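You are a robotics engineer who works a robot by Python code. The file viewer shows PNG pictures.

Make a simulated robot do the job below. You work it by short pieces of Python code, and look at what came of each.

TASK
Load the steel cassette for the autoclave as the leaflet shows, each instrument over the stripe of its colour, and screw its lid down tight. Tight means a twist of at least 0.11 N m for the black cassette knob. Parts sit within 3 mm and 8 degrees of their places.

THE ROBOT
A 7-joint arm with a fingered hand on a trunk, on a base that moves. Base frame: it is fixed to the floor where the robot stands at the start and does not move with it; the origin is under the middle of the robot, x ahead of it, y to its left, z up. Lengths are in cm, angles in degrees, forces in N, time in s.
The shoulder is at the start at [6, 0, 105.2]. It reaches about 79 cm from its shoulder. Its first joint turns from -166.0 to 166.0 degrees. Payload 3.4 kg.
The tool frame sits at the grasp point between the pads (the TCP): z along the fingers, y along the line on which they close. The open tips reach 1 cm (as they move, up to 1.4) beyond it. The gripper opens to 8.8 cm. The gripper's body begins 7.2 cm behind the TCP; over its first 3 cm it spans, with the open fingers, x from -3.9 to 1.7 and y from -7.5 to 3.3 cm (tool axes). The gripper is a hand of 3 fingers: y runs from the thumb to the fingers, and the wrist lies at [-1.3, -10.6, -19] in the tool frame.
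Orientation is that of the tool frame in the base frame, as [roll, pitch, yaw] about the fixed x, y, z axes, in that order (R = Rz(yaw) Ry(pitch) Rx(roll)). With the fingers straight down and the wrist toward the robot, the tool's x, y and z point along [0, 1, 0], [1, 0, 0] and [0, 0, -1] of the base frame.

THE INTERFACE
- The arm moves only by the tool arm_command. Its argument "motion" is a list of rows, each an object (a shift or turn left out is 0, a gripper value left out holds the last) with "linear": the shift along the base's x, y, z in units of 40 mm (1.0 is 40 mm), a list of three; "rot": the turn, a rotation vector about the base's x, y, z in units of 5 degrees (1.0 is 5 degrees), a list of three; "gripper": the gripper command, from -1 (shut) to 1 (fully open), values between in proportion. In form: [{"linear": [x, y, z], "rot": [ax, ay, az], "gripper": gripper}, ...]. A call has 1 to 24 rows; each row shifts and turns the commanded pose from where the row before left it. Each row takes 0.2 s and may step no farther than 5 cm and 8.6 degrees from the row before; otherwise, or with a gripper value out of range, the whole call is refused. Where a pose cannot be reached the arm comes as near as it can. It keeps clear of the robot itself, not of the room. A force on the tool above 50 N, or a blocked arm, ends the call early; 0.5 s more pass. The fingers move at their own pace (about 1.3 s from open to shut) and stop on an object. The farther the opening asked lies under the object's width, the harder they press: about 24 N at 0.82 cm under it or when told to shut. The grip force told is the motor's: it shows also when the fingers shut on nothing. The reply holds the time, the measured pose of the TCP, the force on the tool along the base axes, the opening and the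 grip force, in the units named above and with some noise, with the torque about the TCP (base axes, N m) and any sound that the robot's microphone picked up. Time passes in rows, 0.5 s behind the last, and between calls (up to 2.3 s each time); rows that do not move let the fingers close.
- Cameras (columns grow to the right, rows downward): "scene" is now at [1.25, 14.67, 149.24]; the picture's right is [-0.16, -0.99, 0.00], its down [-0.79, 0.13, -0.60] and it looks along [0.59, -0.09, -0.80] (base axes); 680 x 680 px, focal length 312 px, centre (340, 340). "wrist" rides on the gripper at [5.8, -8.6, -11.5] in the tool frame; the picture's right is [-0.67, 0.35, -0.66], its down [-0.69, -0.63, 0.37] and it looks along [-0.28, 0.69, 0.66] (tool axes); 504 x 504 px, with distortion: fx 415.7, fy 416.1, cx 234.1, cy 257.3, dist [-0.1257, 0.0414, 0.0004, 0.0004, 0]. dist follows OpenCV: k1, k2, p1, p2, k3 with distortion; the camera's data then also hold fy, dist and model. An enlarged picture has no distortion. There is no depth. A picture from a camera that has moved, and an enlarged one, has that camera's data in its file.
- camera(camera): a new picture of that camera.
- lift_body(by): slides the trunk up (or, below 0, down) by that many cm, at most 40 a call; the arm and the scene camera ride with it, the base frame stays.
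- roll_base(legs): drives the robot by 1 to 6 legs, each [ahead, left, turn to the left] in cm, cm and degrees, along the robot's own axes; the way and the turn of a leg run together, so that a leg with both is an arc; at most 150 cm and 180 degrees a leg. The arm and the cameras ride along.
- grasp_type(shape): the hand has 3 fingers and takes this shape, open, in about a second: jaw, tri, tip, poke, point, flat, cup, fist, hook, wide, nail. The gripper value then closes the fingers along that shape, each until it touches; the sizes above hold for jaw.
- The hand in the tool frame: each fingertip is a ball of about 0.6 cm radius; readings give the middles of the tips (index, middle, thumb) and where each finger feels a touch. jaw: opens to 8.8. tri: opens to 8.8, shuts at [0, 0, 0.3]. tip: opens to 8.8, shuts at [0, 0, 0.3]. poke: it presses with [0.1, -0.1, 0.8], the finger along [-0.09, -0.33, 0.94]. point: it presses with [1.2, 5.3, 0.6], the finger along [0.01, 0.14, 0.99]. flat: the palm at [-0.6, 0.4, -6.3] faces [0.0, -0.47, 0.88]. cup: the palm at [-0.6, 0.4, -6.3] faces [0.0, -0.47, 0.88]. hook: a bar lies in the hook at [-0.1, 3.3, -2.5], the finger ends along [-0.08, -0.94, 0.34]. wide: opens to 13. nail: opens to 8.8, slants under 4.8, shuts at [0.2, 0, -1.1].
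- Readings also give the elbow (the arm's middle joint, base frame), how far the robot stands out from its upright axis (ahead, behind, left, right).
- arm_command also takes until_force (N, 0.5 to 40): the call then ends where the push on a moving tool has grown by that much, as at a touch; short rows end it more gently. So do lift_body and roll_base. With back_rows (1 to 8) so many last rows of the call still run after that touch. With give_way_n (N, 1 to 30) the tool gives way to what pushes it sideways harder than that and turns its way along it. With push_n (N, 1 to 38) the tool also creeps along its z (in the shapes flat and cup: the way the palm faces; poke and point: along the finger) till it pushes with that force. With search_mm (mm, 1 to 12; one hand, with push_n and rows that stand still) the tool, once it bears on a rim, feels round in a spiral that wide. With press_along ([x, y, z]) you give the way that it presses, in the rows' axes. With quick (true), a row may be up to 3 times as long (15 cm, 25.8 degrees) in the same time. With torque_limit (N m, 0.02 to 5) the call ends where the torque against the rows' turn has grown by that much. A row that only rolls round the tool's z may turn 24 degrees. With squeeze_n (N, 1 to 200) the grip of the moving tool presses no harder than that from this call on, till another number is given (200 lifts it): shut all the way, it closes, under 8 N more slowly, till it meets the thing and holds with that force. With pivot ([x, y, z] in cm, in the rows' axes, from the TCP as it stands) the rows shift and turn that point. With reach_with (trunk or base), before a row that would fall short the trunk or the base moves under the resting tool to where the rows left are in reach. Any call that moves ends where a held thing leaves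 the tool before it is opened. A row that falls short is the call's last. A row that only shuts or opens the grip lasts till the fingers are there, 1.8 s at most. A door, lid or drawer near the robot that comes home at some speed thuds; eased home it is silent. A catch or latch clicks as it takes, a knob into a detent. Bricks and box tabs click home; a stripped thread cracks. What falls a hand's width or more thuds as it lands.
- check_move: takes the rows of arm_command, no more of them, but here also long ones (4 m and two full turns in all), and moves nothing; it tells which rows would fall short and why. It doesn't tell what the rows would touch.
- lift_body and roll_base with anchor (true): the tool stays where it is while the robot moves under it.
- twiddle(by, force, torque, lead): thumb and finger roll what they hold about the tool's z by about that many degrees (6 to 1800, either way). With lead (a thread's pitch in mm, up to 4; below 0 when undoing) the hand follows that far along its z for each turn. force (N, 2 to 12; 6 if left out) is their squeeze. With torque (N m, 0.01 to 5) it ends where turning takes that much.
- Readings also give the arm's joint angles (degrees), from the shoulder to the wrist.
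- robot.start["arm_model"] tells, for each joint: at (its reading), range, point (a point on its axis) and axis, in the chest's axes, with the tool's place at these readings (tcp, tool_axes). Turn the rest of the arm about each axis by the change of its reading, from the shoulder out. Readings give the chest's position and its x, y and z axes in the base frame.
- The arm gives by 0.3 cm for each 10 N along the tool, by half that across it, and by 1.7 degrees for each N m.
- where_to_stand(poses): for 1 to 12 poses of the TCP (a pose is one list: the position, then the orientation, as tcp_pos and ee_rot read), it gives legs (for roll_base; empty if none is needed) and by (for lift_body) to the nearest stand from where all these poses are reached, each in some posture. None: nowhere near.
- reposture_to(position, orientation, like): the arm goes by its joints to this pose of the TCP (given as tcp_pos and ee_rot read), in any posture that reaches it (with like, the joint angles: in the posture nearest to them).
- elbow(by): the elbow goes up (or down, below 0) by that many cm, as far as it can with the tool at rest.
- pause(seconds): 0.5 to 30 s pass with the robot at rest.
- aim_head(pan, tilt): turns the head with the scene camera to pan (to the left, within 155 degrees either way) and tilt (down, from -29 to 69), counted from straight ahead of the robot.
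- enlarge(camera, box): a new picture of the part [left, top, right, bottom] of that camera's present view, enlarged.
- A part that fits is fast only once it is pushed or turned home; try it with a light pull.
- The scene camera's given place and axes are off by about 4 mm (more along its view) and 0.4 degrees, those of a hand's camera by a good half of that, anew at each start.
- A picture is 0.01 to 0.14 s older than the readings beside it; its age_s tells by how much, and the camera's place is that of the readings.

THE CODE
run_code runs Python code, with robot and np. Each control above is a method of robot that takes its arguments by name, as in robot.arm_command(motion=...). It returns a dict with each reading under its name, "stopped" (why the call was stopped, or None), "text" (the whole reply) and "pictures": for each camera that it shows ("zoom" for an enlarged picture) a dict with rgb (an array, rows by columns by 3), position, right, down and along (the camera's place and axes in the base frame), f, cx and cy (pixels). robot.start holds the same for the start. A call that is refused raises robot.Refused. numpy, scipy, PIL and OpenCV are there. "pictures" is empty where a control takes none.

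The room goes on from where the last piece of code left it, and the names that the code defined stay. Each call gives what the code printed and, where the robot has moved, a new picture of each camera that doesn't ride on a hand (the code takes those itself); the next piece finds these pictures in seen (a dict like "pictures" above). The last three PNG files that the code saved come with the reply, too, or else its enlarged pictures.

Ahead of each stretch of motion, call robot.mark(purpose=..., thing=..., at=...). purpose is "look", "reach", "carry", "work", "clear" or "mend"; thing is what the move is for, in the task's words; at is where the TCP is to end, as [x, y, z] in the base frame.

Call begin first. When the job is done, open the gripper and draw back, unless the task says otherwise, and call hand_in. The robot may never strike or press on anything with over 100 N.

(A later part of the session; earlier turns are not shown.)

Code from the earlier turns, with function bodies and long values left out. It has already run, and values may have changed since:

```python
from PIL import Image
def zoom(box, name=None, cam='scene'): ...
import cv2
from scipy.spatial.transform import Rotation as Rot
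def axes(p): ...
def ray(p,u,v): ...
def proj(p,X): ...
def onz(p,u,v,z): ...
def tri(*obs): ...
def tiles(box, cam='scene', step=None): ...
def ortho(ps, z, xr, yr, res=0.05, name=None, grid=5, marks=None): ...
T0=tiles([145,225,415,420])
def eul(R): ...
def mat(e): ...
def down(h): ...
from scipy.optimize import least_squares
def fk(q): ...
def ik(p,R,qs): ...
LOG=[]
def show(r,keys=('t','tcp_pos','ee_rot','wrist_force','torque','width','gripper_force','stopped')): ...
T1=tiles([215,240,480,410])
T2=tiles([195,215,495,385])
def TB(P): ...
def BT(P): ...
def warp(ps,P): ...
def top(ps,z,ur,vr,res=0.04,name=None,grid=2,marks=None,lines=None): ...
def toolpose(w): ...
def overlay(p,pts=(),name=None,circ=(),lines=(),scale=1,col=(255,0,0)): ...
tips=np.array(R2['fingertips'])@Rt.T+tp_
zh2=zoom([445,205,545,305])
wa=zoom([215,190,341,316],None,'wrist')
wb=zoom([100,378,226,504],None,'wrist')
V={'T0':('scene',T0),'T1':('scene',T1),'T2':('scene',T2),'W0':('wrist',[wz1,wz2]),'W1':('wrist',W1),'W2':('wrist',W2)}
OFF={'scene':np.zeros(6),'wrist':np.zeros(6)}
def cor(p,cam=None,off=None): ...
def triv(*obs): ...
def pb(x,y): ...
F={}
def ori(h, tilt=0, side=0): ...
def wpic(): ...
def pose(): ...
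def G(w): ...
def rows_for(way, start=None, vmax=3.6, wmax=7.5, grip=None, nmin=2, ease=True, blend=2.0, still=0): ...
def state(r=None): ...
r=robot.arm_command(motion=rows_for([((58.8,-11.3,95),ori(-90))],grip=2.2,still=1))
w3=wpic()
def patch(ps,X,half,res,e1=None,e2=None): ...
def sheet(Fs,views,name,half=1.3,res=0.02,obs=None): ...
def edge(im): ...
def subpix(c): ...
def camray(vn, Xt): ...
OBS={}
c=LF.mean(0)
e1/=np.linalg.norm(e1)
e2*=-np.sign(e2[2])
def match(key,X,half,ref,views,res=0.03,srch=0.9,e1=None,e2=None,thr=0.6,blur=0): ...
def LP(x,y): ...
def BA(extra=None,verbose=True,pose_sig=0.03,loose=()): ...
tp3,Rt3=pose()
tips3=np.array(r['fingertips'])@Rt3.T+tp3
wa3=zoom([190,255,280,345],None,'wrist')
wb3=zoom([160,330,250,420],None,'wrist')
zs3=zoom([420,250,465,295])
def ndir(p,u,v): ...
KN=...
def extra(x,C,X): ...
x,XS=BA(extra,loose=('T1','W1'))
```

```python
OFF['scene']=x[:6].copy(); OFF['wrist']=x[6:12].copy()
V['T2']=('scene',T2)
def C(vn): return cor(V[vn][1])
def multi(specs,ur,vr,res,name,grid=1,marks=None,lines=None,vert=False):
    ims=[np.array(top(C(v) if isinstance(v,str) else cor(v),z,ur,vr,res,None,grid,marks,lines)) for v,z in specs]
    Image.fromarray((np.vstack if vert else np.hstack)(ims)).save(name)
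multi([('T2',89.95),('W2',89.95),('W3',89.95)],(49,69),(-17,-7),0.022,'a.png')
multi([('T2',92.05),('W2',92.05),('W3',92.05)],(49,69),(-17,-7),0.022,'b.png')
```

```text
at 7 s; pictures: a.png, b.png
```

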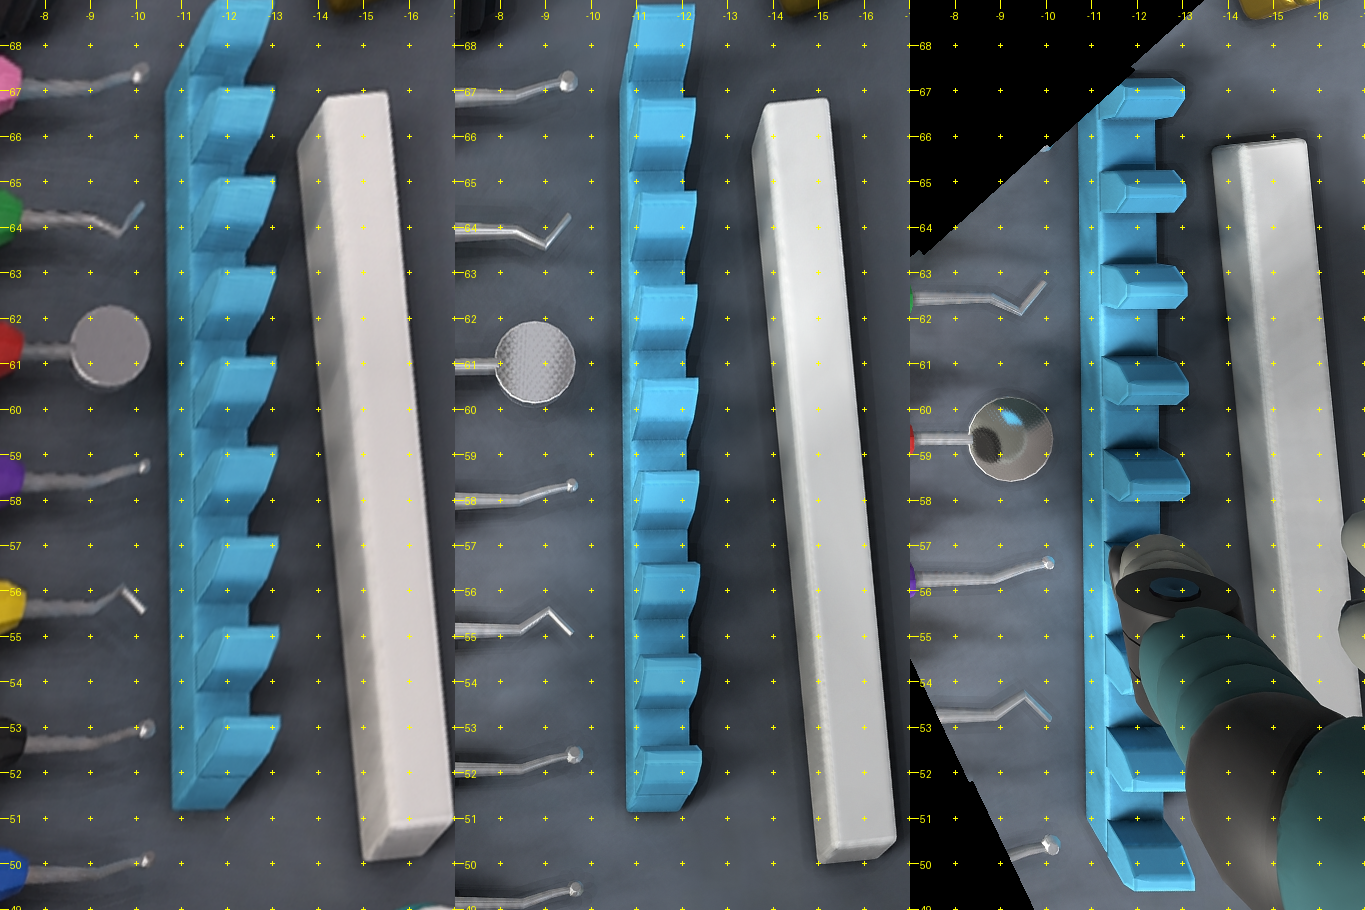

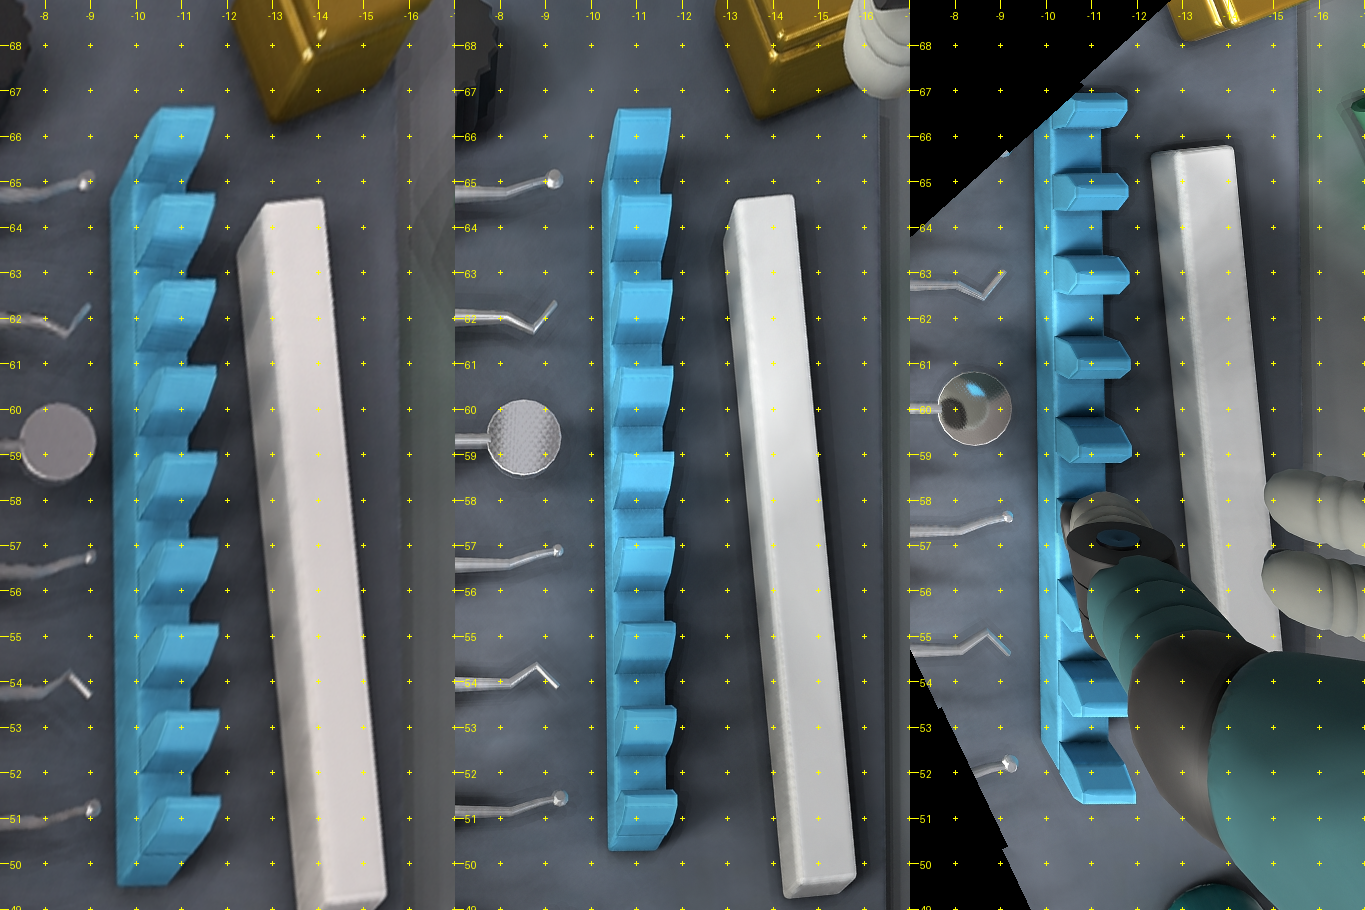

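```python
def tool(X,tp,Rt): return Rt.T@(X-tp)
for n,a,b in [('thumb IP',(cor(wb3),255,300),(cor(zs3),183,272)),('index DIP',(cor(wa3),280,107),(cor(zs3),485,235)),('thumb MCP',(cor(w3),272,390),(cor(zs3),187,105))]:
    X,e=tri(a,b); print(n,tool(X,tp3,Rt3),e)
r=robot.arm_command(motion=rows_for([((58.33,-11.33,92.9),ori(-89.55))],vmax=1.2,still=1)); state(r)
w=wpic(); tp,Rt=toolpose(w)
W4=tiles([0,200,330,504],'wrist'); V['W4']=('wrist',W4)
Image.fromarray(w['rgb']).save('a.png'); zoom([400,245,475,320],'b.png');
```

```text
thumb IP [ 0.136 -2.434 -1.084] [0.04, 0.04]
index DIP [ 0.664  2.272 -0.803] [0.04, 0.04]
thumb MCP [ 0.023 -3.154 -4.103] [0.01, 0.01]
tcp(t) [ 58.09 -11.34  92.69] head -89.88 z-axis [ 0.002  0.004 -1.   ]
  t 7.7 F(t) [-0.4  0.8  0.1] T [0.01, 0.01, 0.01] w 2.09 gf 0.1 stop None q [31.2, 17.2, 29.9, 95.3, -47.4, 74.6, 103.2]
  tips [[0.51, 1.63, 0.35], [-0.88, 1.73, 0.28], [0.06, -1.8, 0.31]]
  {"joints allow a turn about the tool's z of": [60.0, -60.0]}
at 8 s; pictures: scene, a.png, b.png
```

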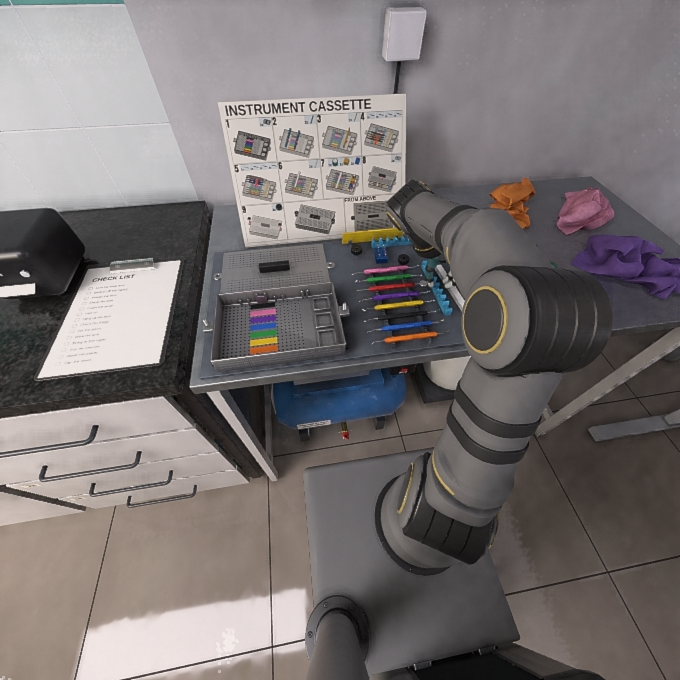

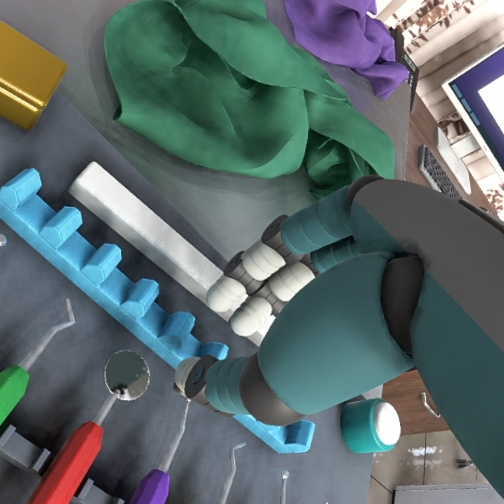

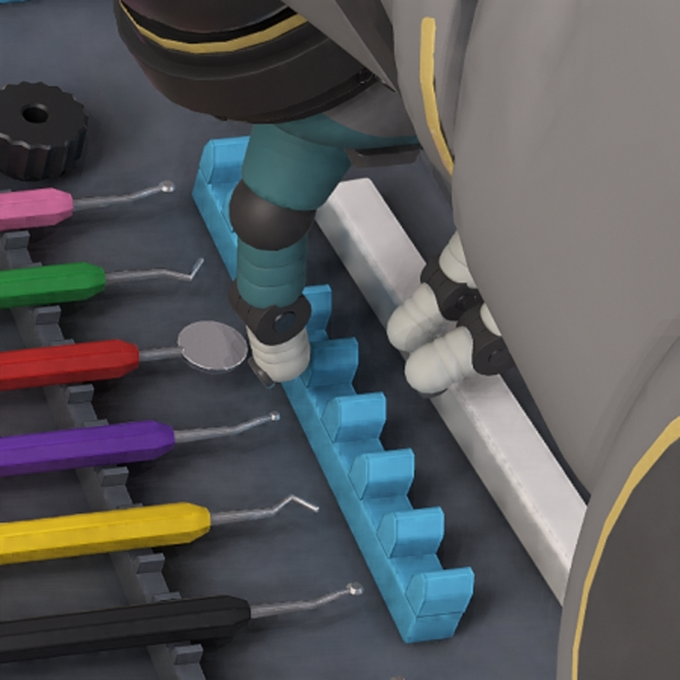

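```python
print(BT(r['tcp_pos']))
rows=rows_for([((58.36,-11.36,92.2),ori(-89.55)),((58.36,-11.36,90.6),None)],vmax=0.35,ease=False,blend=0.2)
r=robot.arm_command(motion=rows,until_force=3); state(r); print(r['text'])
w=wpic(); Image.fromarray(w['rgb']).save('a.png'); zoom([400,245,475,320],'b.png');
```

```text
[ 58.2   -11.174  92.74 ]
tcp(t) [ 58.66 -11.27  90.96] head -89.27 z-axis [-0.001 -0.005 -1.   ]
  t 9.7 F(t) [ 0.2 -0.  -0.2] T [0.0, 0.01, 0.01] w 2.1 gf 0.1 stop stopped in row 7: the force on the tool changed by as much as was asked; the commanded pose now lies on the row's line, as far along as the tool got q [32.5, 19.6, 32.3, 96.1, -50.3, 73.8, 105.9]
  tips [[0.51, 1.63, 0.35], [-0.88, 1.73, 0.28], [0.06, -1.8, 0.31]]
  {"joints allow a turn about the tool's z of": [70.0, -60.0], 'stopped in row 7': "the force on the tool changed by as much as was asked; the commanded pose now lies on the row's line, as far along as the tool got"}
t: 9.7
tcp_pos: [59.67, 0.63, 91.12]
ee_rot: [179.5, 0.0, 12.1]
wrist_force: [0.2, 0.0, -0.2]
torque: [0.0, 0.01, 0.01]
width: 2.1
gripper_force: 0.1
shape: jaw
fingertips: [[0.51, 1.63, 0.35], [-0.88, 1.73, 0.28], [0.06, -1.8, 0.31]]
joint angles: [32.5, 19.6, 32.3, 96.1, -50.3, 73.8, 105.9]
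elbow: [27.09, 3.85, 119.01]
joints allow a turn about the tool's z of: [70.0, -60.0]
trunk travel left (down, up): [-42.6, 16.4]
robot x, y, heading: [10.11, 5.35, 11.8]
stands out: [55.6, 26.3, 27.9, 26.7]
chest position: [9.92, 5.19, 95.2]
chest axes: [[0.9788, 0.2049, 0.0002], [-0.2049, 0.9788, -0.0004], [-0.0003, 0.0003, 1.0]]
head pan, tilt: [-9.1, 53.4]
stopped in row 7: the force on the tool changed by as much as was asked; the commanded pose now lies on the row's line, as far along as the tool got
at 10 s; pictures: scene, a.png, b.png
```

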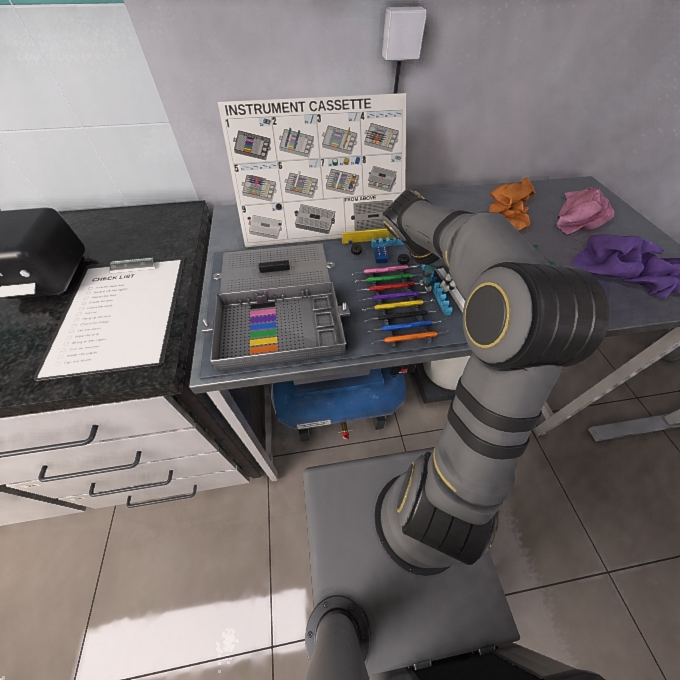

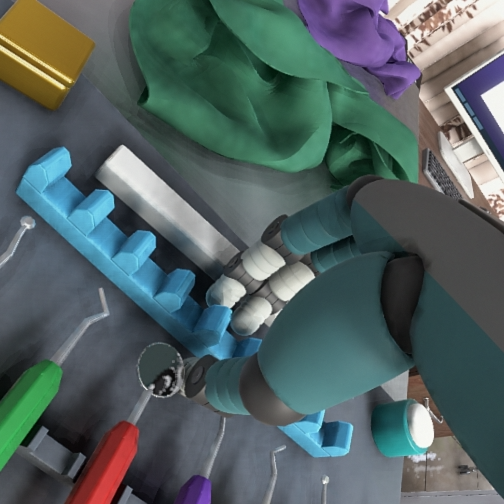

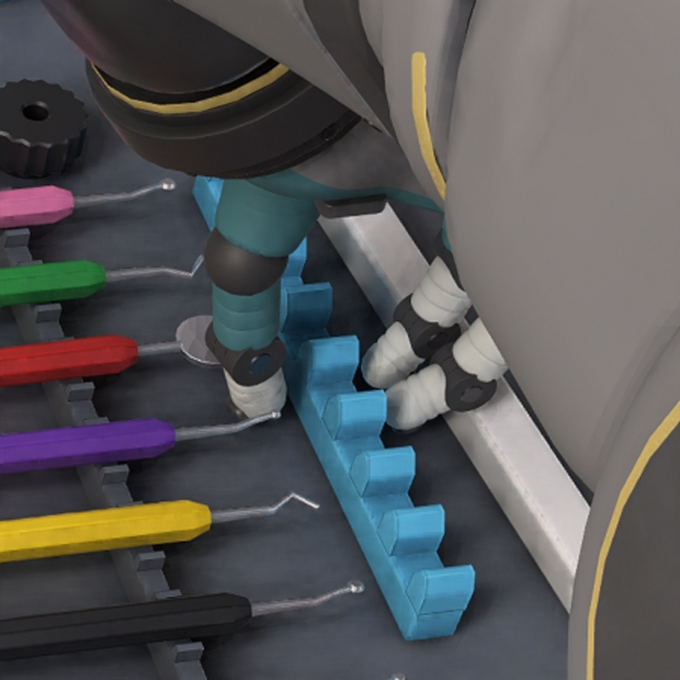

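```python
import re
def cmd_tips(d=(0,0,0)):
    t=robot.check_move(motion=[{'linear':[float(a)/4 for a in d]}])['text']
    return np.array(eval(re.search(r'\(base frame\): (\[\[.*\]\])',t).group(1)))
def cmdpos():
    # commanded TCP position, from the dry run's fingertip places
    ds=np.linspace(-0.04,0.04,5)
    T=np.mean([cmd_tips((d,d,d))-d for d in ds],0)
    _,R=pose(); return (T-np.array(LOG[-1]['fingertips'])@R.T).mean(0)
print(BT(cmdpos()))
robot.mark(purpose='reach', thing='near blue rack', at=list(TB([58.6,-11.3,91.0])))
r=robot.arm_command(motion=[{'linear':[0,0,0.05/4],'gripper':G(1.5)},{'gripper':-1},{}],squeeze_n=16); state(r)
print(BT(cmdpos()))
w=wpic(); Image.fromarray(w['rgb']).save('a.png'); zoom([400,245,475,320],'b.png');
```

```text
[ 58.587 -11.237  91.07 ]
tcp(t) [ 58.5  -11.3   91.04] head -89.39 z-axis [ 0.    -0.005 -1.   ]
  t 11.0 F(t) [-0.6  0.3  0.3] T [0.0, 0.0, 0.02] w 1.21 gf 16.0 stop None q [32.6, 19.3, 32.3, 96.4, -50.2, 73.6, 105.9]
  tips [[0.48, 1.11, 0.32], [-1.0, 1.18, 0.37], [0.03, -0.85, 0.09]]
  {'mean force': [0.14, -0.08, -0.37], 'touch': [[0.44, 0.78, 0.19], [-0.98, 0.77, 0.23], [0.15, -0.44, 0.1]], "joints allow a turn about the tool's z of": [70.0, -60.0]}
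[ 58.62  -11.244  91.138]
at 11 s; pictures: scene, a.png, b.png
```

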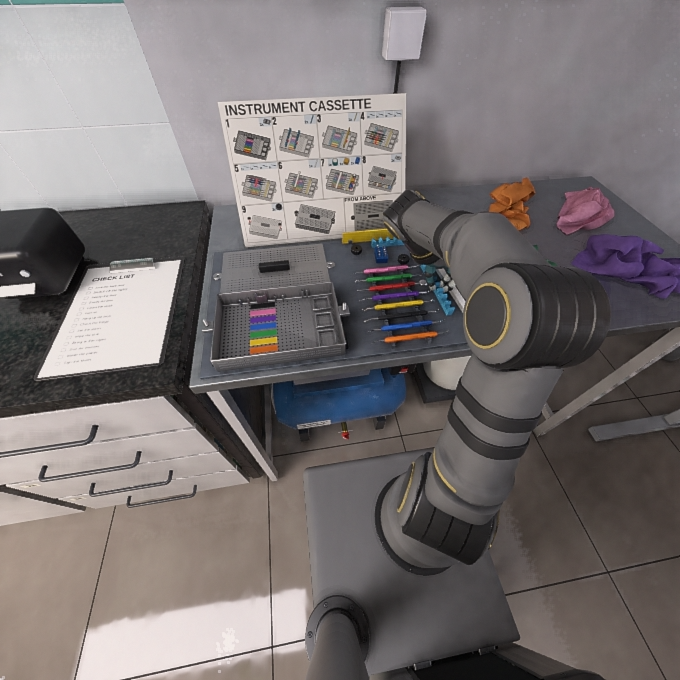

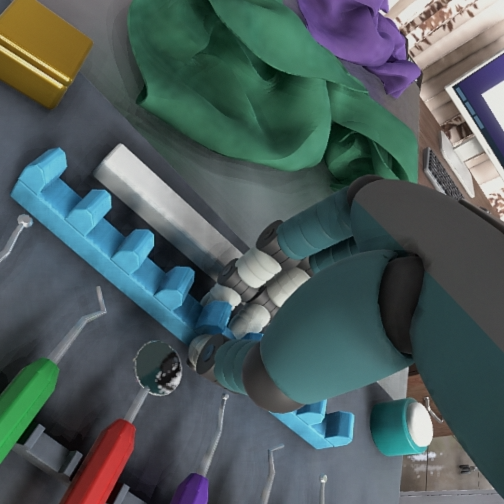

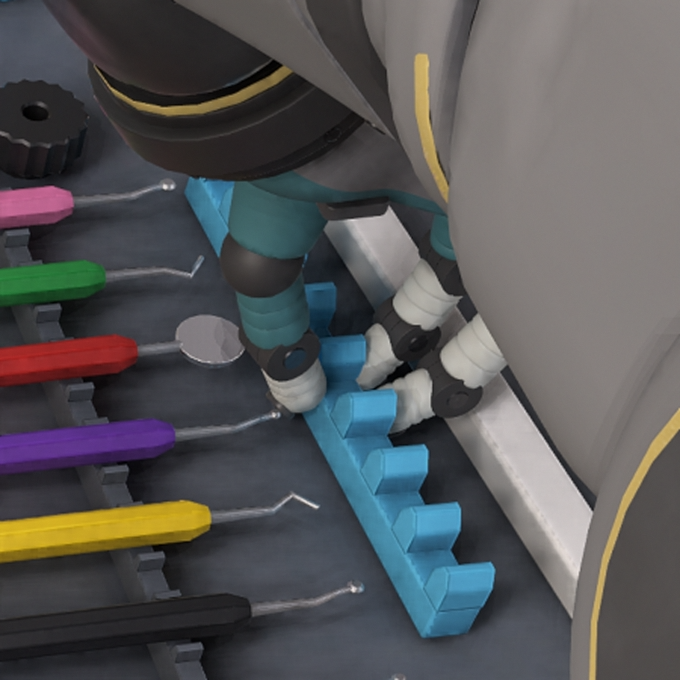

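```python
BO=x[12:15].copy()
def C(vn):
    ps=cor(V[vn][1])
    if vn in('T0','W0'):
        Rz=Rot.from_euler('z',BO[2],degrees=True).as_matrix()
        for p in ps:
            p['position']=Rz@p['position']+np.r_[BO[:2],0]
            for k in('right','down','along'): p[k]=Rz@p[k]
    return ps
multi([('T2',90.3)],(43,65),(7,41),0.025,'a.png')
multi([('T2',93.6)],(43,65),(7,41),0.025,'b.png')
multi([('T0',93.6)],(43,65),(7,41),0.025,'c.png')
```

```text
at 11 s; pictures: a.png, b.png, c.png
```

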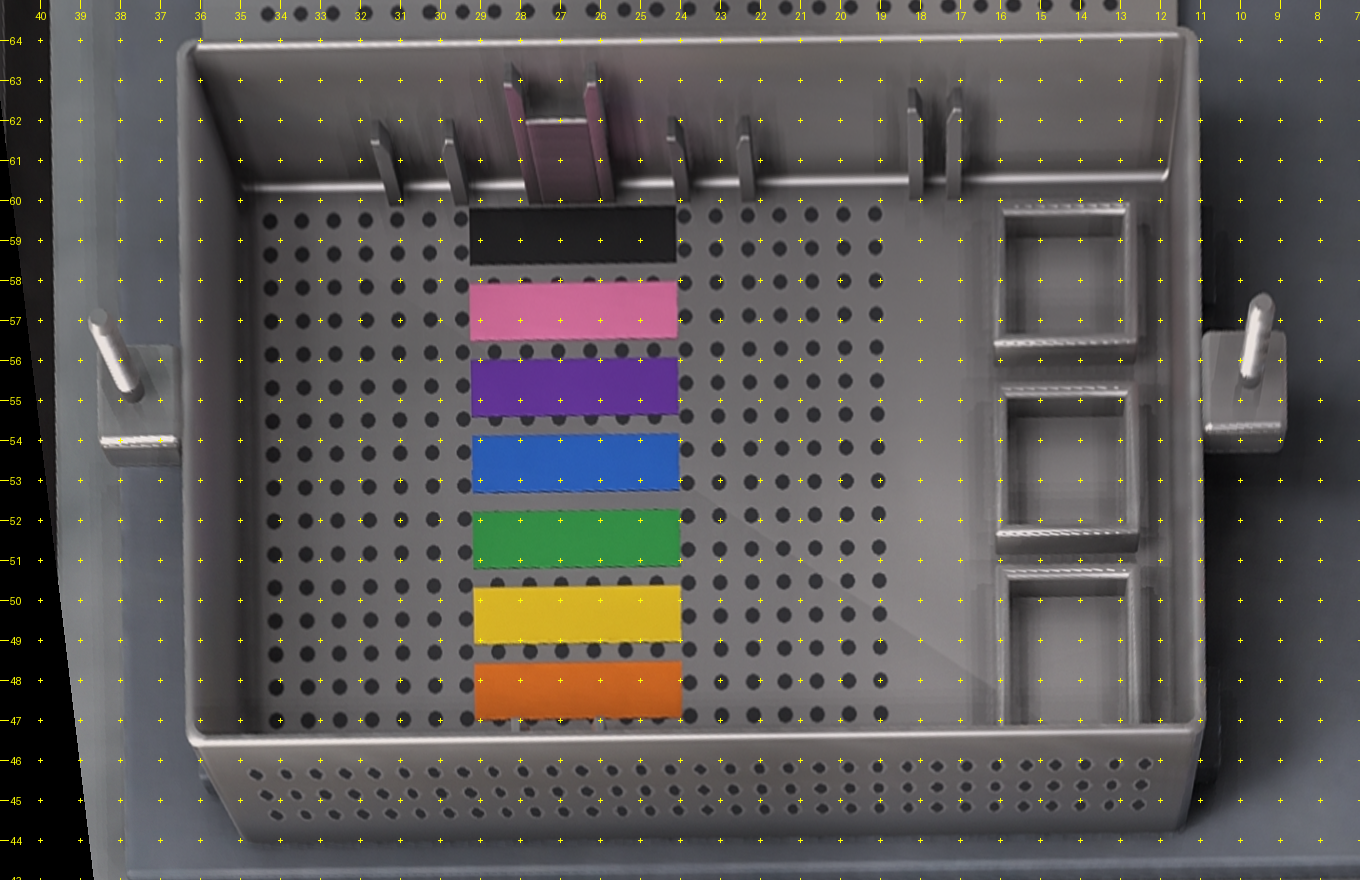

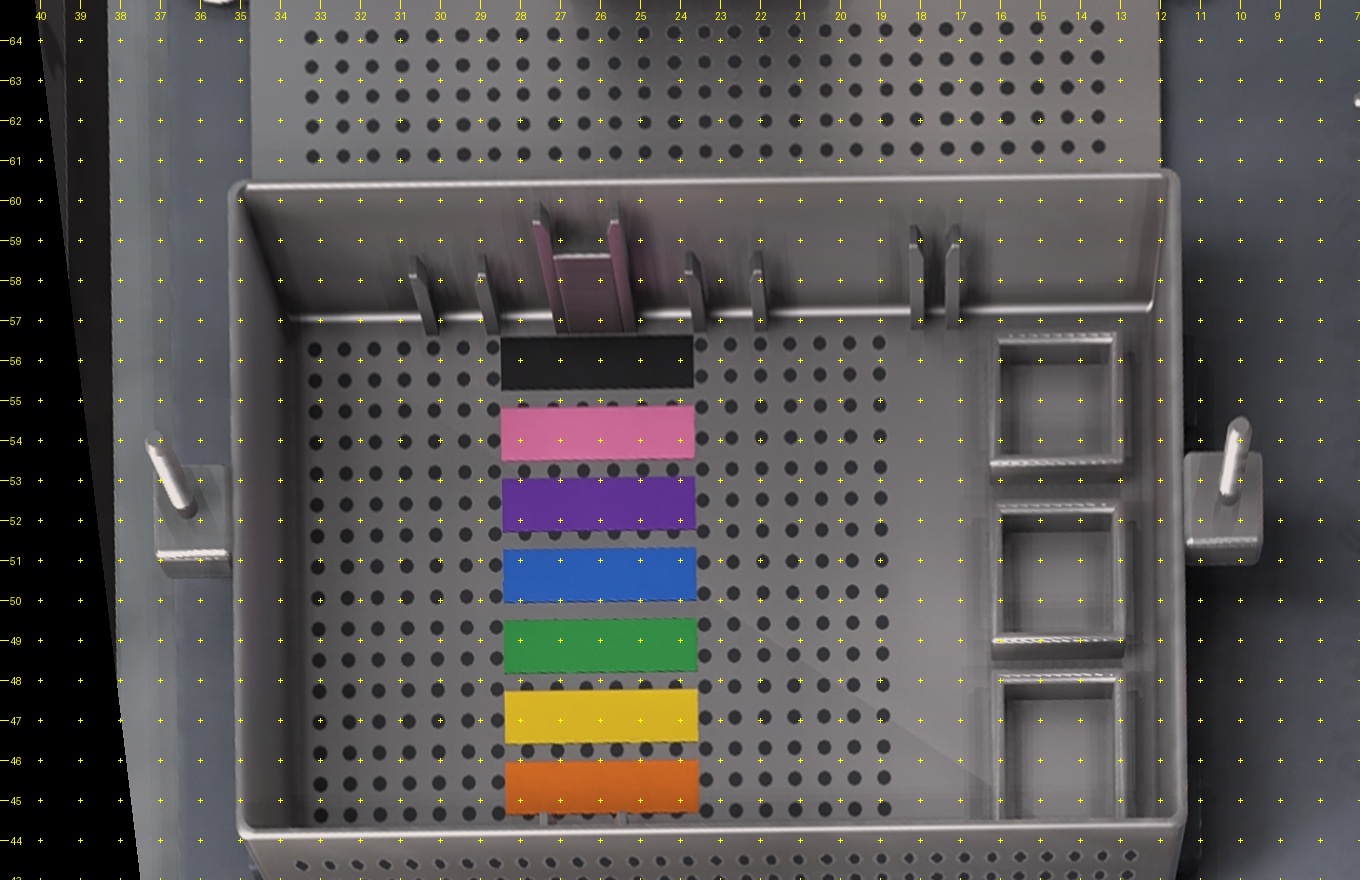

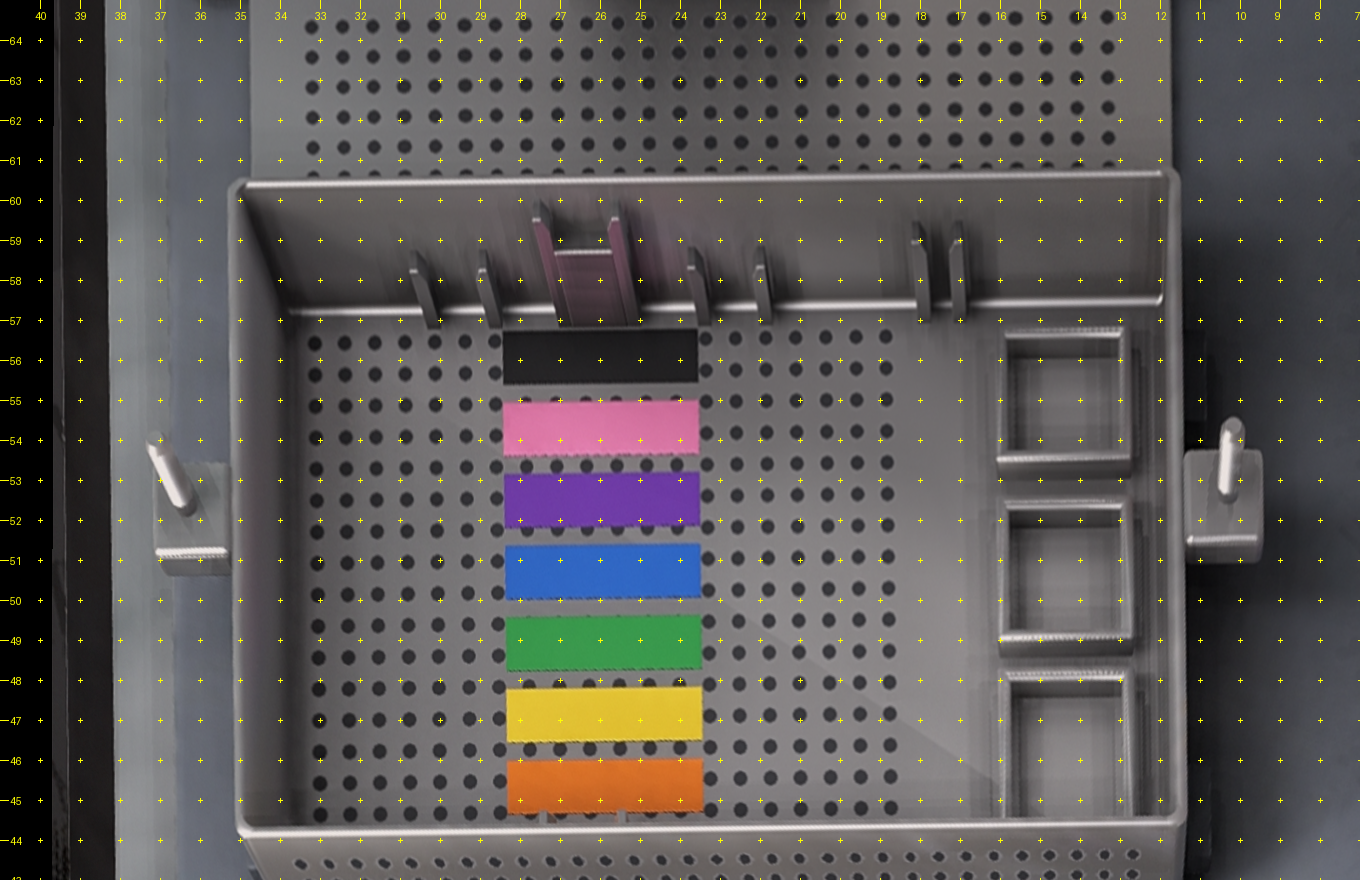

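```python
FW={k:(TB(XS[k]),F[k][1]) for k in XS}
RCMD=ori(-89.45)
old=TB([[52.46,23.04,0],[52.55,17.55,0],[52.4,30.22,0]])
H=12.05
F={k:(BT(v[0]),v[1]) for k,v in FW.items()}
print(BT(old))
def go(way,grip=None,vmax=3.6,wmax=7.5,ease=True,blend=2.0,still=0,nmin=2,pre=(),post=(),dry=False,**kw):
    global RCMD
    rows=list(pre)+rows_for(way,(cmdpos(),RCMD),vmax,wmax,grip,nmin,ease,blend,still)+list(post)
    if dry: print(len(rows),robot.check_move(motion=rows[:24])['text']); return
    assert len(rows)<=48
    chunks=[rows] if len(rows)<=24 else [rows[:len(rows)//2],rows[len(rows)//2:]]
    for ch in chunks:
        r=robot.arm_command(motion=ch,**kw)
        m=re.search(r'row (\d+)',r['stopped'] or ''); n=int(m.group(1)) if m else len(ch)
        for row in ch[:n]: RCMD=Rot.from_rotvec(np.radians(5*np.array(row.get('rot',[0,0,0])))).as_matrix()@RCMD
        if r['stopped']: break
    state(r); print('  cmd',BT(cmdpos()).round(2)); return r
# rack in the grip before lifting
Wg=tiles([0,120,380,480],'wrist'); Sg=tiles([390,240,480,330])
multi([(Sg,92.0),(Wg,92.0)],(49,69),(-16,-8),0.022,'a.png')
```

```text
[[52.718 22.443  0.   ]
 [52.746 16.953  0.   ]
 [52.739 29.624  0.   ]]
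at 11 s; pictures: a.png
```

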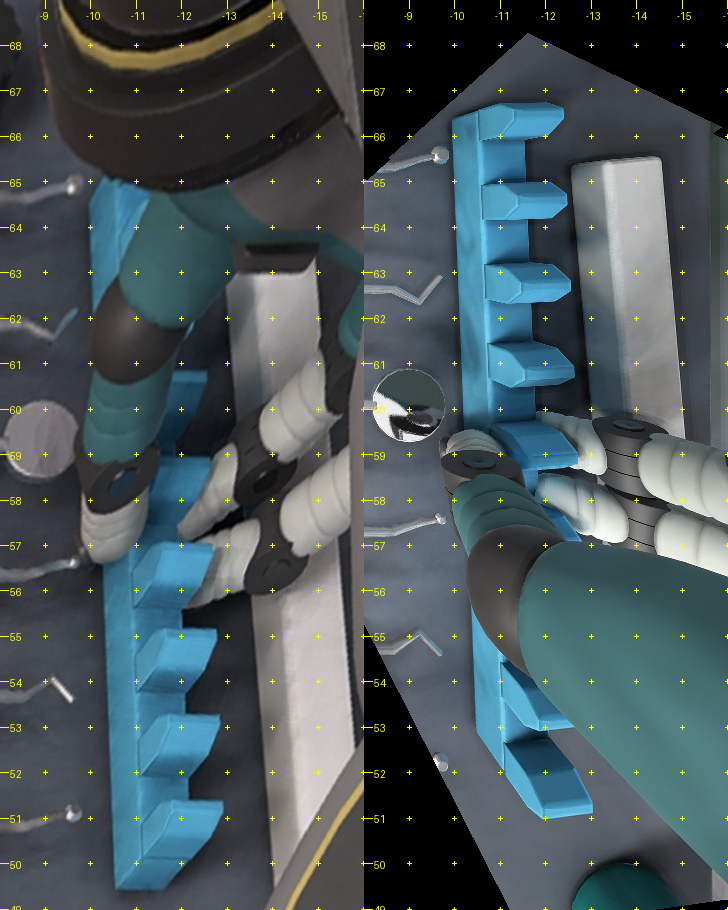

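```python
robot.mark(purpose='carry', thing='near blue rack', at=list(TB([52.3,22.6,91.3])))
p=BT(cmdpos())
r=go([((p[0],p[1],95.5),None),((57,-6,98),ori(-90.5)),((52.6,16,98),ori(-92)),((52.29,22.58,97),ori(-92.3)),((52.29,22.58,95.2),None)],still=2)
w=wpic(); Image.fromarray(w['rgb']).save('a.png')
W5=tiles([0,0,400,504],'wrist'); V['W5']=('wrist',W5); S5=tiles([195,240,365,380])
multi([(S5,96.15),(W5,96.15)],(43,63),(17,28),0.022,'b.png')
multi([(S5,90.3),(W5,90.3)],(43,63),(13,33),0.03,'c.png')
```

```text
tcp(t) [52.33 22.56 95.03] head -91.92 z-axis [-0.003 -0.005 -1.   ]
  t 15.0 F(t) [-0.3 -0.  -0.6] T [-0.03, -0.03, -0.01] w 1.13 gf 15.6 stop None q [-17.1, 31.4, 36.0, 73.8, -40.4, 110.5, 141.5]
  tips [[0.48, 1.11, 0.32], [-0.88, 1.18, 0.23], [0.03, -0.85, 0.09]]
  {'mean force': [0.12, -0.04, -0.5], 'touch': [[0.47, 0.82, 0.3], [-0.86, 0.77, 0.23], [0.0, -0.42, 0.29]], "joints allow a turn about the tool's z of": [10.0, -260.0]}
  cmd [52.3  22.58 95.15]
at 15 s; pictures: scene, a.png, b.png, c.png
```

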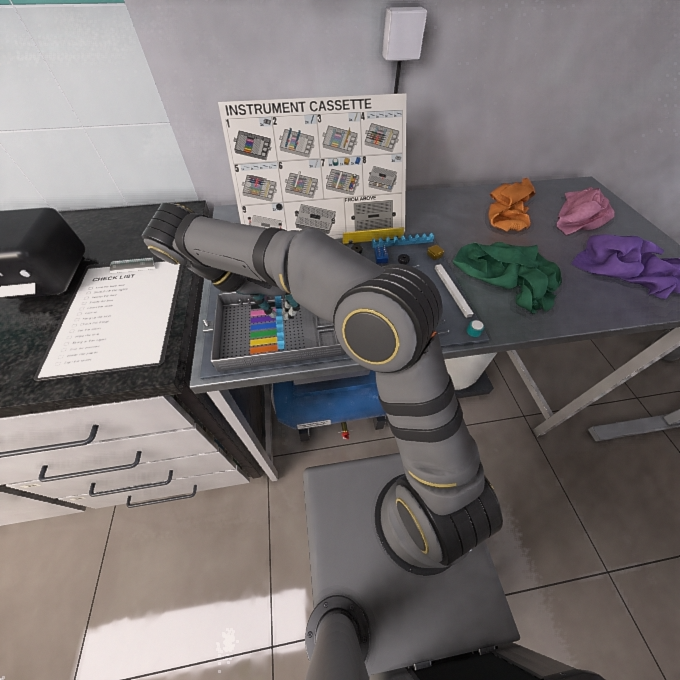

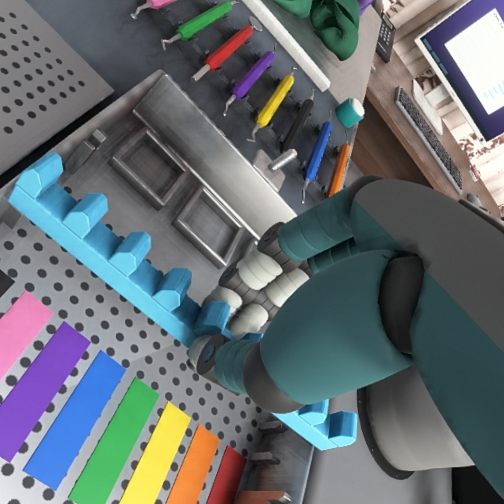

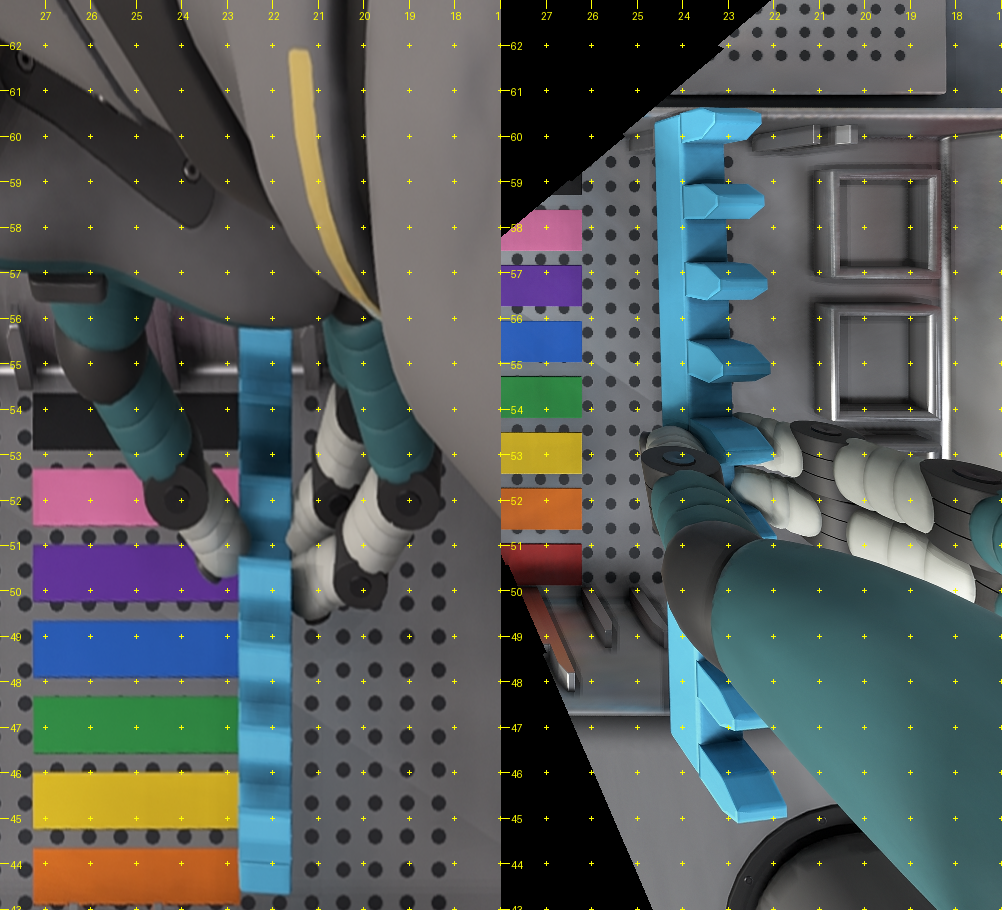

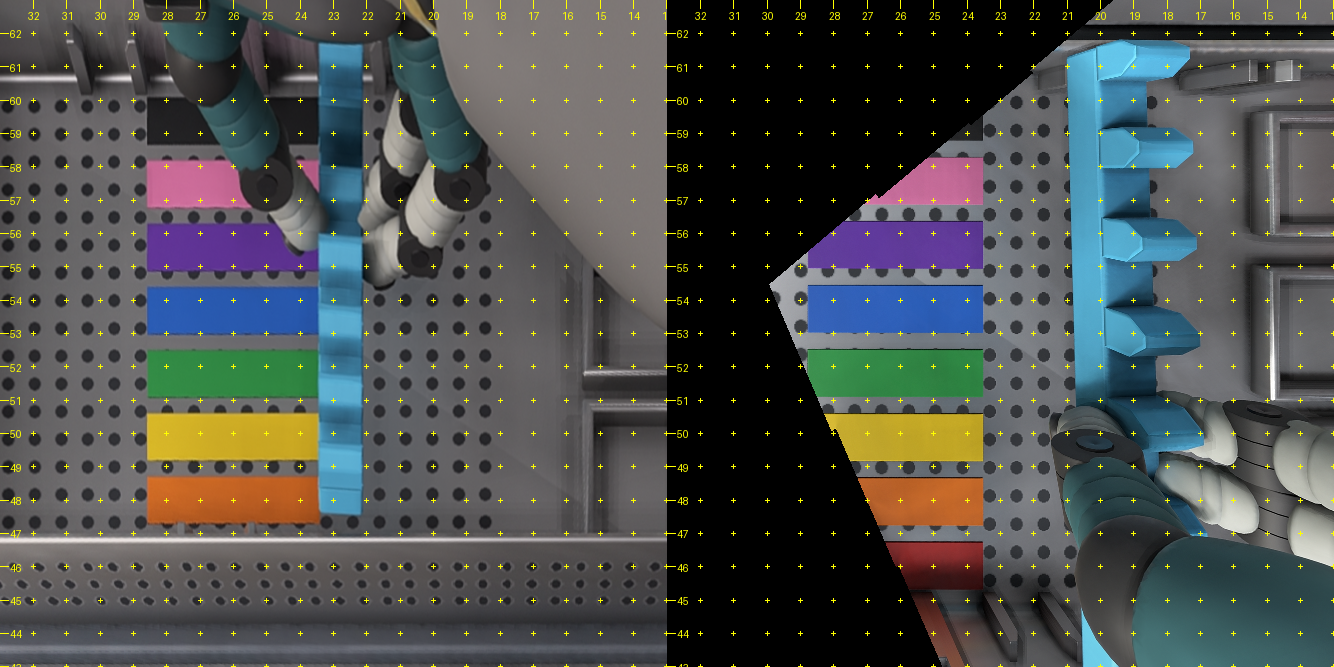

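```python
for k,X in [('sa',(56.6,23.45,90.3)),('sb',(54.6,28.65,90.3)),('sc',(50.8,23.45,90.3)),('sd',(48.9,23.45,90.3)),('se',(52.7,27.9,90.3))]:
    print(k,match(k,np.array(X),0.9,'T2',['T0','W5'],srch=0.4))
for k in ('mirror','pinkR','purpR'): pass
def extra2(x,C_,X):
    zz=np.array([X[k][2] for k in ('sa','sb','sc','sd','se','st1','st2') if k in X])
    return np.r_[extra(x,C_,X),(zz-zz.mean())/0.02,(X['lidc1'][2]-90.25)/0.1]
x,XS=BA(extra2,loose=('T1','W1'),pose_sig=0.04)
for k in XS:
    if k[0]=='s' or k.startswith('lid') or k in('mirror','knobR'): print(k,XS[k])
```

```text
sa {'T0': (np.float32(0.1), np.float32(0.03), 0.99), 'W5': (np.float32(-0.11), np.float32(-0.03), 0.95)}
sb {'T0': (np.float32(0.1), np.float32(0.03), 0.99)}
sc {'T0': (np.float32(0.1), np.float32(0.02), 0.99), 'W5': (np.float32(-0.11), np.float32(0.05), 0.97)}
sd {'T0': (np.float32(0.1), np.float32(0.02), 0.99), 'W5': (np.float32(-0.11), np.float32(0.06), 0.95)}
se {'T0': (np.float32(0.1), np.float32(0.02), 0.99)}
scene [-0.016 -0.097 -0.034 -0.041  0.254 -0.292] [0.155 0.148 0.132 0.125 0.116 0.131]
wrist [-0.096 -0.097 -0.006  0.038  0.337  0.124] [0.063 0.063 0.086 0.122 0.136 0.125]
base [-0.018  0.115 -0.049]
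{'T0': [-0.02, 0.0, -0.01], 'T1': [0.13, 0.05, -0.06], 'T2': [0.02, 0.0, 0.01], 'W0': [0.02, -0.0, 0.0], 'W1': [0.21, 0.11, -0.13], 'W2': [0.01, -0.02, 0.03], 'W3': [0.03, 0.05, -0.03], 'W4': [-0.0, 0.0, 0.0], 'W5': [0.0, -0.01, -0.0]}
rms 0.01721231881087211 []
knobR [68.883 -7.401 91.512]
mirror [59.79  -9.237 91.461]
st1 [56.579 28.723 90.345]
st2 [51.151 23.572 90.345]
lidc1 [77.812 33.823 90.245]
lidc2 [77.784 12.558 90.245]
lidc3 [68.429 12.652 90.245]
lidc4 [68.487 33.732 90.245]
sa [56.646 23.576 90.341]
sb [54.634 28.788 90.346]
sc [50.81  23.579 90.348]
sd [48.905 23.581 90.349]
se [52.73  28.037 90.346]
at 15 s; pictures: none, as the robot has not moved
```

```python
def oray(ps,z,u,v):
    o=cor(ps[0])['position']; d=TB([u,v,z])-o; return BT(o),BT(d/np.linalg.norm(d))
def fitpose(obs,x0,sig=None,verbose=True):
    # obs: ((origin,dir), model point[, free axis]) in table axes; returns centre and rotation
    def f(x):
        R=Rot.from_rotvec(np.radians(x[3:6])).as_matrix(); r=[]
        for ob in obs:
            (o,d),m=ob[:2]; m=m(x[6:]) if callable(m) else np.array(m,float)
            e=x[:3]+R@m-o
            if len(ob)>2:
                n=np.cross(d,R@np.array(ob[2],float)); n/=np.linalg.norm(n); r.append([e@n])
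            else: r.append(e-d*(e@d))
        if sig is not None: r.append((x-np.array(x0))/np.array(sig)*0.03)
        return np.concatenate(r)
    s=least_squares(f,np.array(x0,float)); sd=0.03*np.sqrt(np.diag(np.linalg.pinv(s.jac.T@s.jac)))
    if verbose: print('fit',s.x.round(2),'sd',sd.round(2),'max res',np.abs(s.fun).max().round(3))
    return s.x[:3],Rot.from_rotvec(np.radians(s.x[3:6])).as_matrix(),s.x[6:]
# picks were made with the previous calibration: turn them into rays in camera axes first
def pick(ps,z,u,v,old):
    p=cor(ps[0],off=old); d=axes(p)@(TB([u,v,z])-p['position']); q=cor(ps[0]); d=axes(q).T@d
    return BT(q['position']),BT(d/np.linalg.norm(d))
oldS,oldW=OFF['scene'].copy(),OFF['wrist'].copy()
OFF['scene']=x[:6].copy(); OFF['wrist']=x[6:12].copy(); BO=x[12:15].copy(); F={k:(XS[k],F[k][1]) for k in XS}
pw=lambda a,b: pick(W5,96.15,63-b*.022,28-(a-500)*.022,oldW)
psn=lambda a,b: pick(S5,96.15,63-b*.022,28-a*.022,oldS)
obs=[]
for k,l,rr in [(4,(716,120),(761,120)),(3,(718,202),(764,202)),(2,(720,286),(767,285)),(1,(723,369),(769,369)),(-4,(741,820),(786,816))]:
    obs+=[(pw(*l),lambda s,k=k:np.array([1.9*k,0.57,s[0]])),(pw(*rr),lambda s,k=k:np.array([1.9*k,-0.57,s[0]]))]
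obs+=[(pw(655,123),lambda s:np.array([s[1],0.6,0])),(pw(672,730),lambda s:np.array([-s[1],0.6,0])),(psn(239,894),lambda s:np.array([-s[1],0.6,0])),(psn(290,894),lambda s:np.array([-s[1],-0.6,0]))]
for k,y in [(-4,810),(-3,727),(-2,645),(-1,560)]:
    obs+=[(psn(239,y),lambda s,k=k:np.array([1.9*k+0.08,0.58,s[0]])),(psn(291,y),lambda s,k=k:np.array([1.9*k+0.08,-0.58,s[0]]))]
c_,R_,s_=fitpose(obs,[52.7,22.4,94,0,0,0,2,7.92])
multi([('T2',90.34),('W5',90.34)],(43,63),(13,33),0.03,'c.png')
```

```text
fit [52.74 22.43 93.89  4.29  2.19 -0.25  1.94  7.98] sd [0.01 0.02 0.03 0.53 0.17 0.14 0.03 0.02] max res 0.125
at 15 s; pictures: c.png
```

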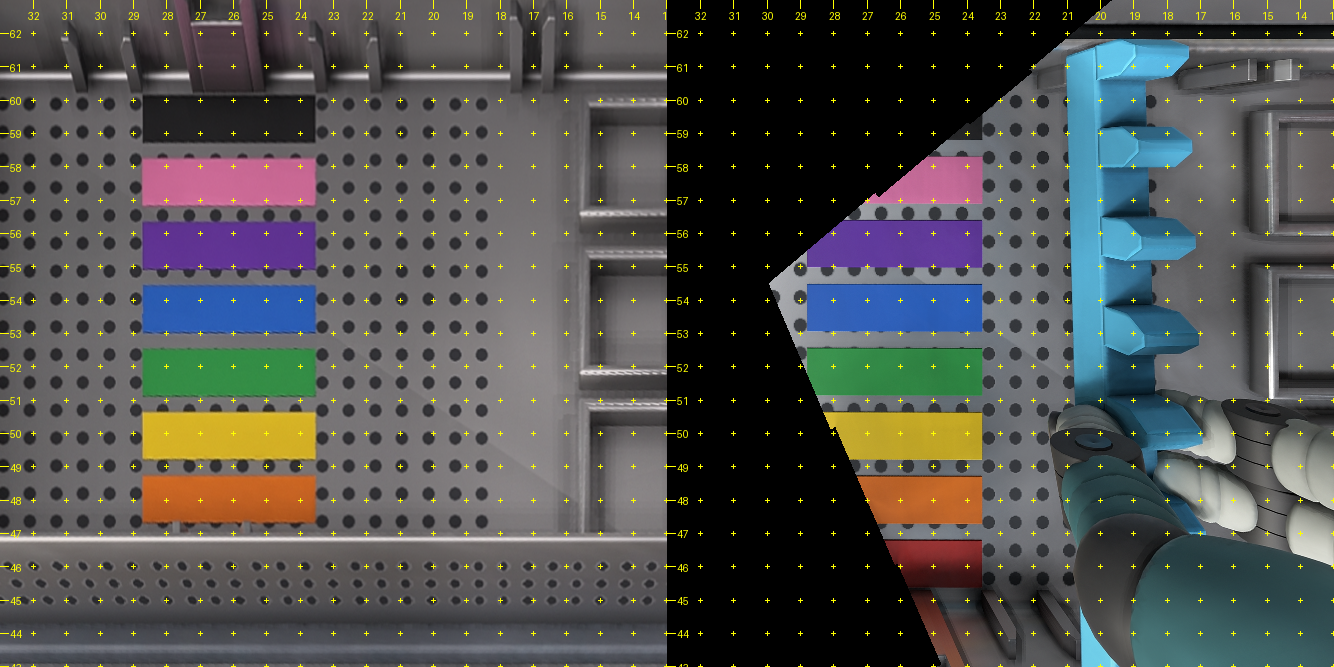

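```python
def Mb():  # table axes -> base axes
    return Rot.from_euler('z',H,degrees=True).as_matrix()
def hold(c,R):
    # remember the part's pose in the tool frame
    global HELD
    tp,Rt=pose(); HELD=(Rt.T@(TB(c)-tp),Rt.T@Mb()@R)
def held():
    tp,Rt=pose(); R=Mb().T@Rt@HELD[1]; c=BT(tp+Rt@HELD[0])
    print('  held at',c.round(2),'rot',np.degrees(Rot.from_matrix(R).as_rotvec()).round(2)); return c,R
def for_part(c,R=np.eye(3),k=1.0):
    # commanded tool pose that puts the held part at c,R (k: share of the present tracking error that is fed forward)
    Rt=Mb()@R@HELD[1].T; tp=TB(c)-Rt@HELD[0]
    p,Rm=pose(); e=cmdpos()-p; eR=Rot.from_matrix(RCMD@Rm.T).as_rotvec()
    return BT(tp+k*e),Rot.from_rotvec(k*eR).as_matrix()@Rt
hold(c_,R_)
a=for_part([52.77,22.57,93.75],k=0.7); b=for_part([52.77,22.57,90.3],k=0.7)
print(a[0],b[0]); go([a,b],dry=True)
```

```text
[52.293 22.797 94.943] [52.293 22.797 91.493]
3 every row is in reach
fingertips at the last pose, as now bent (base frame): [[47.1, 32.2, 91.3], [45.7, 31.9, 91.3], [46.3, 34.0, 91.3]]
at 15 s; pictures: scene
```

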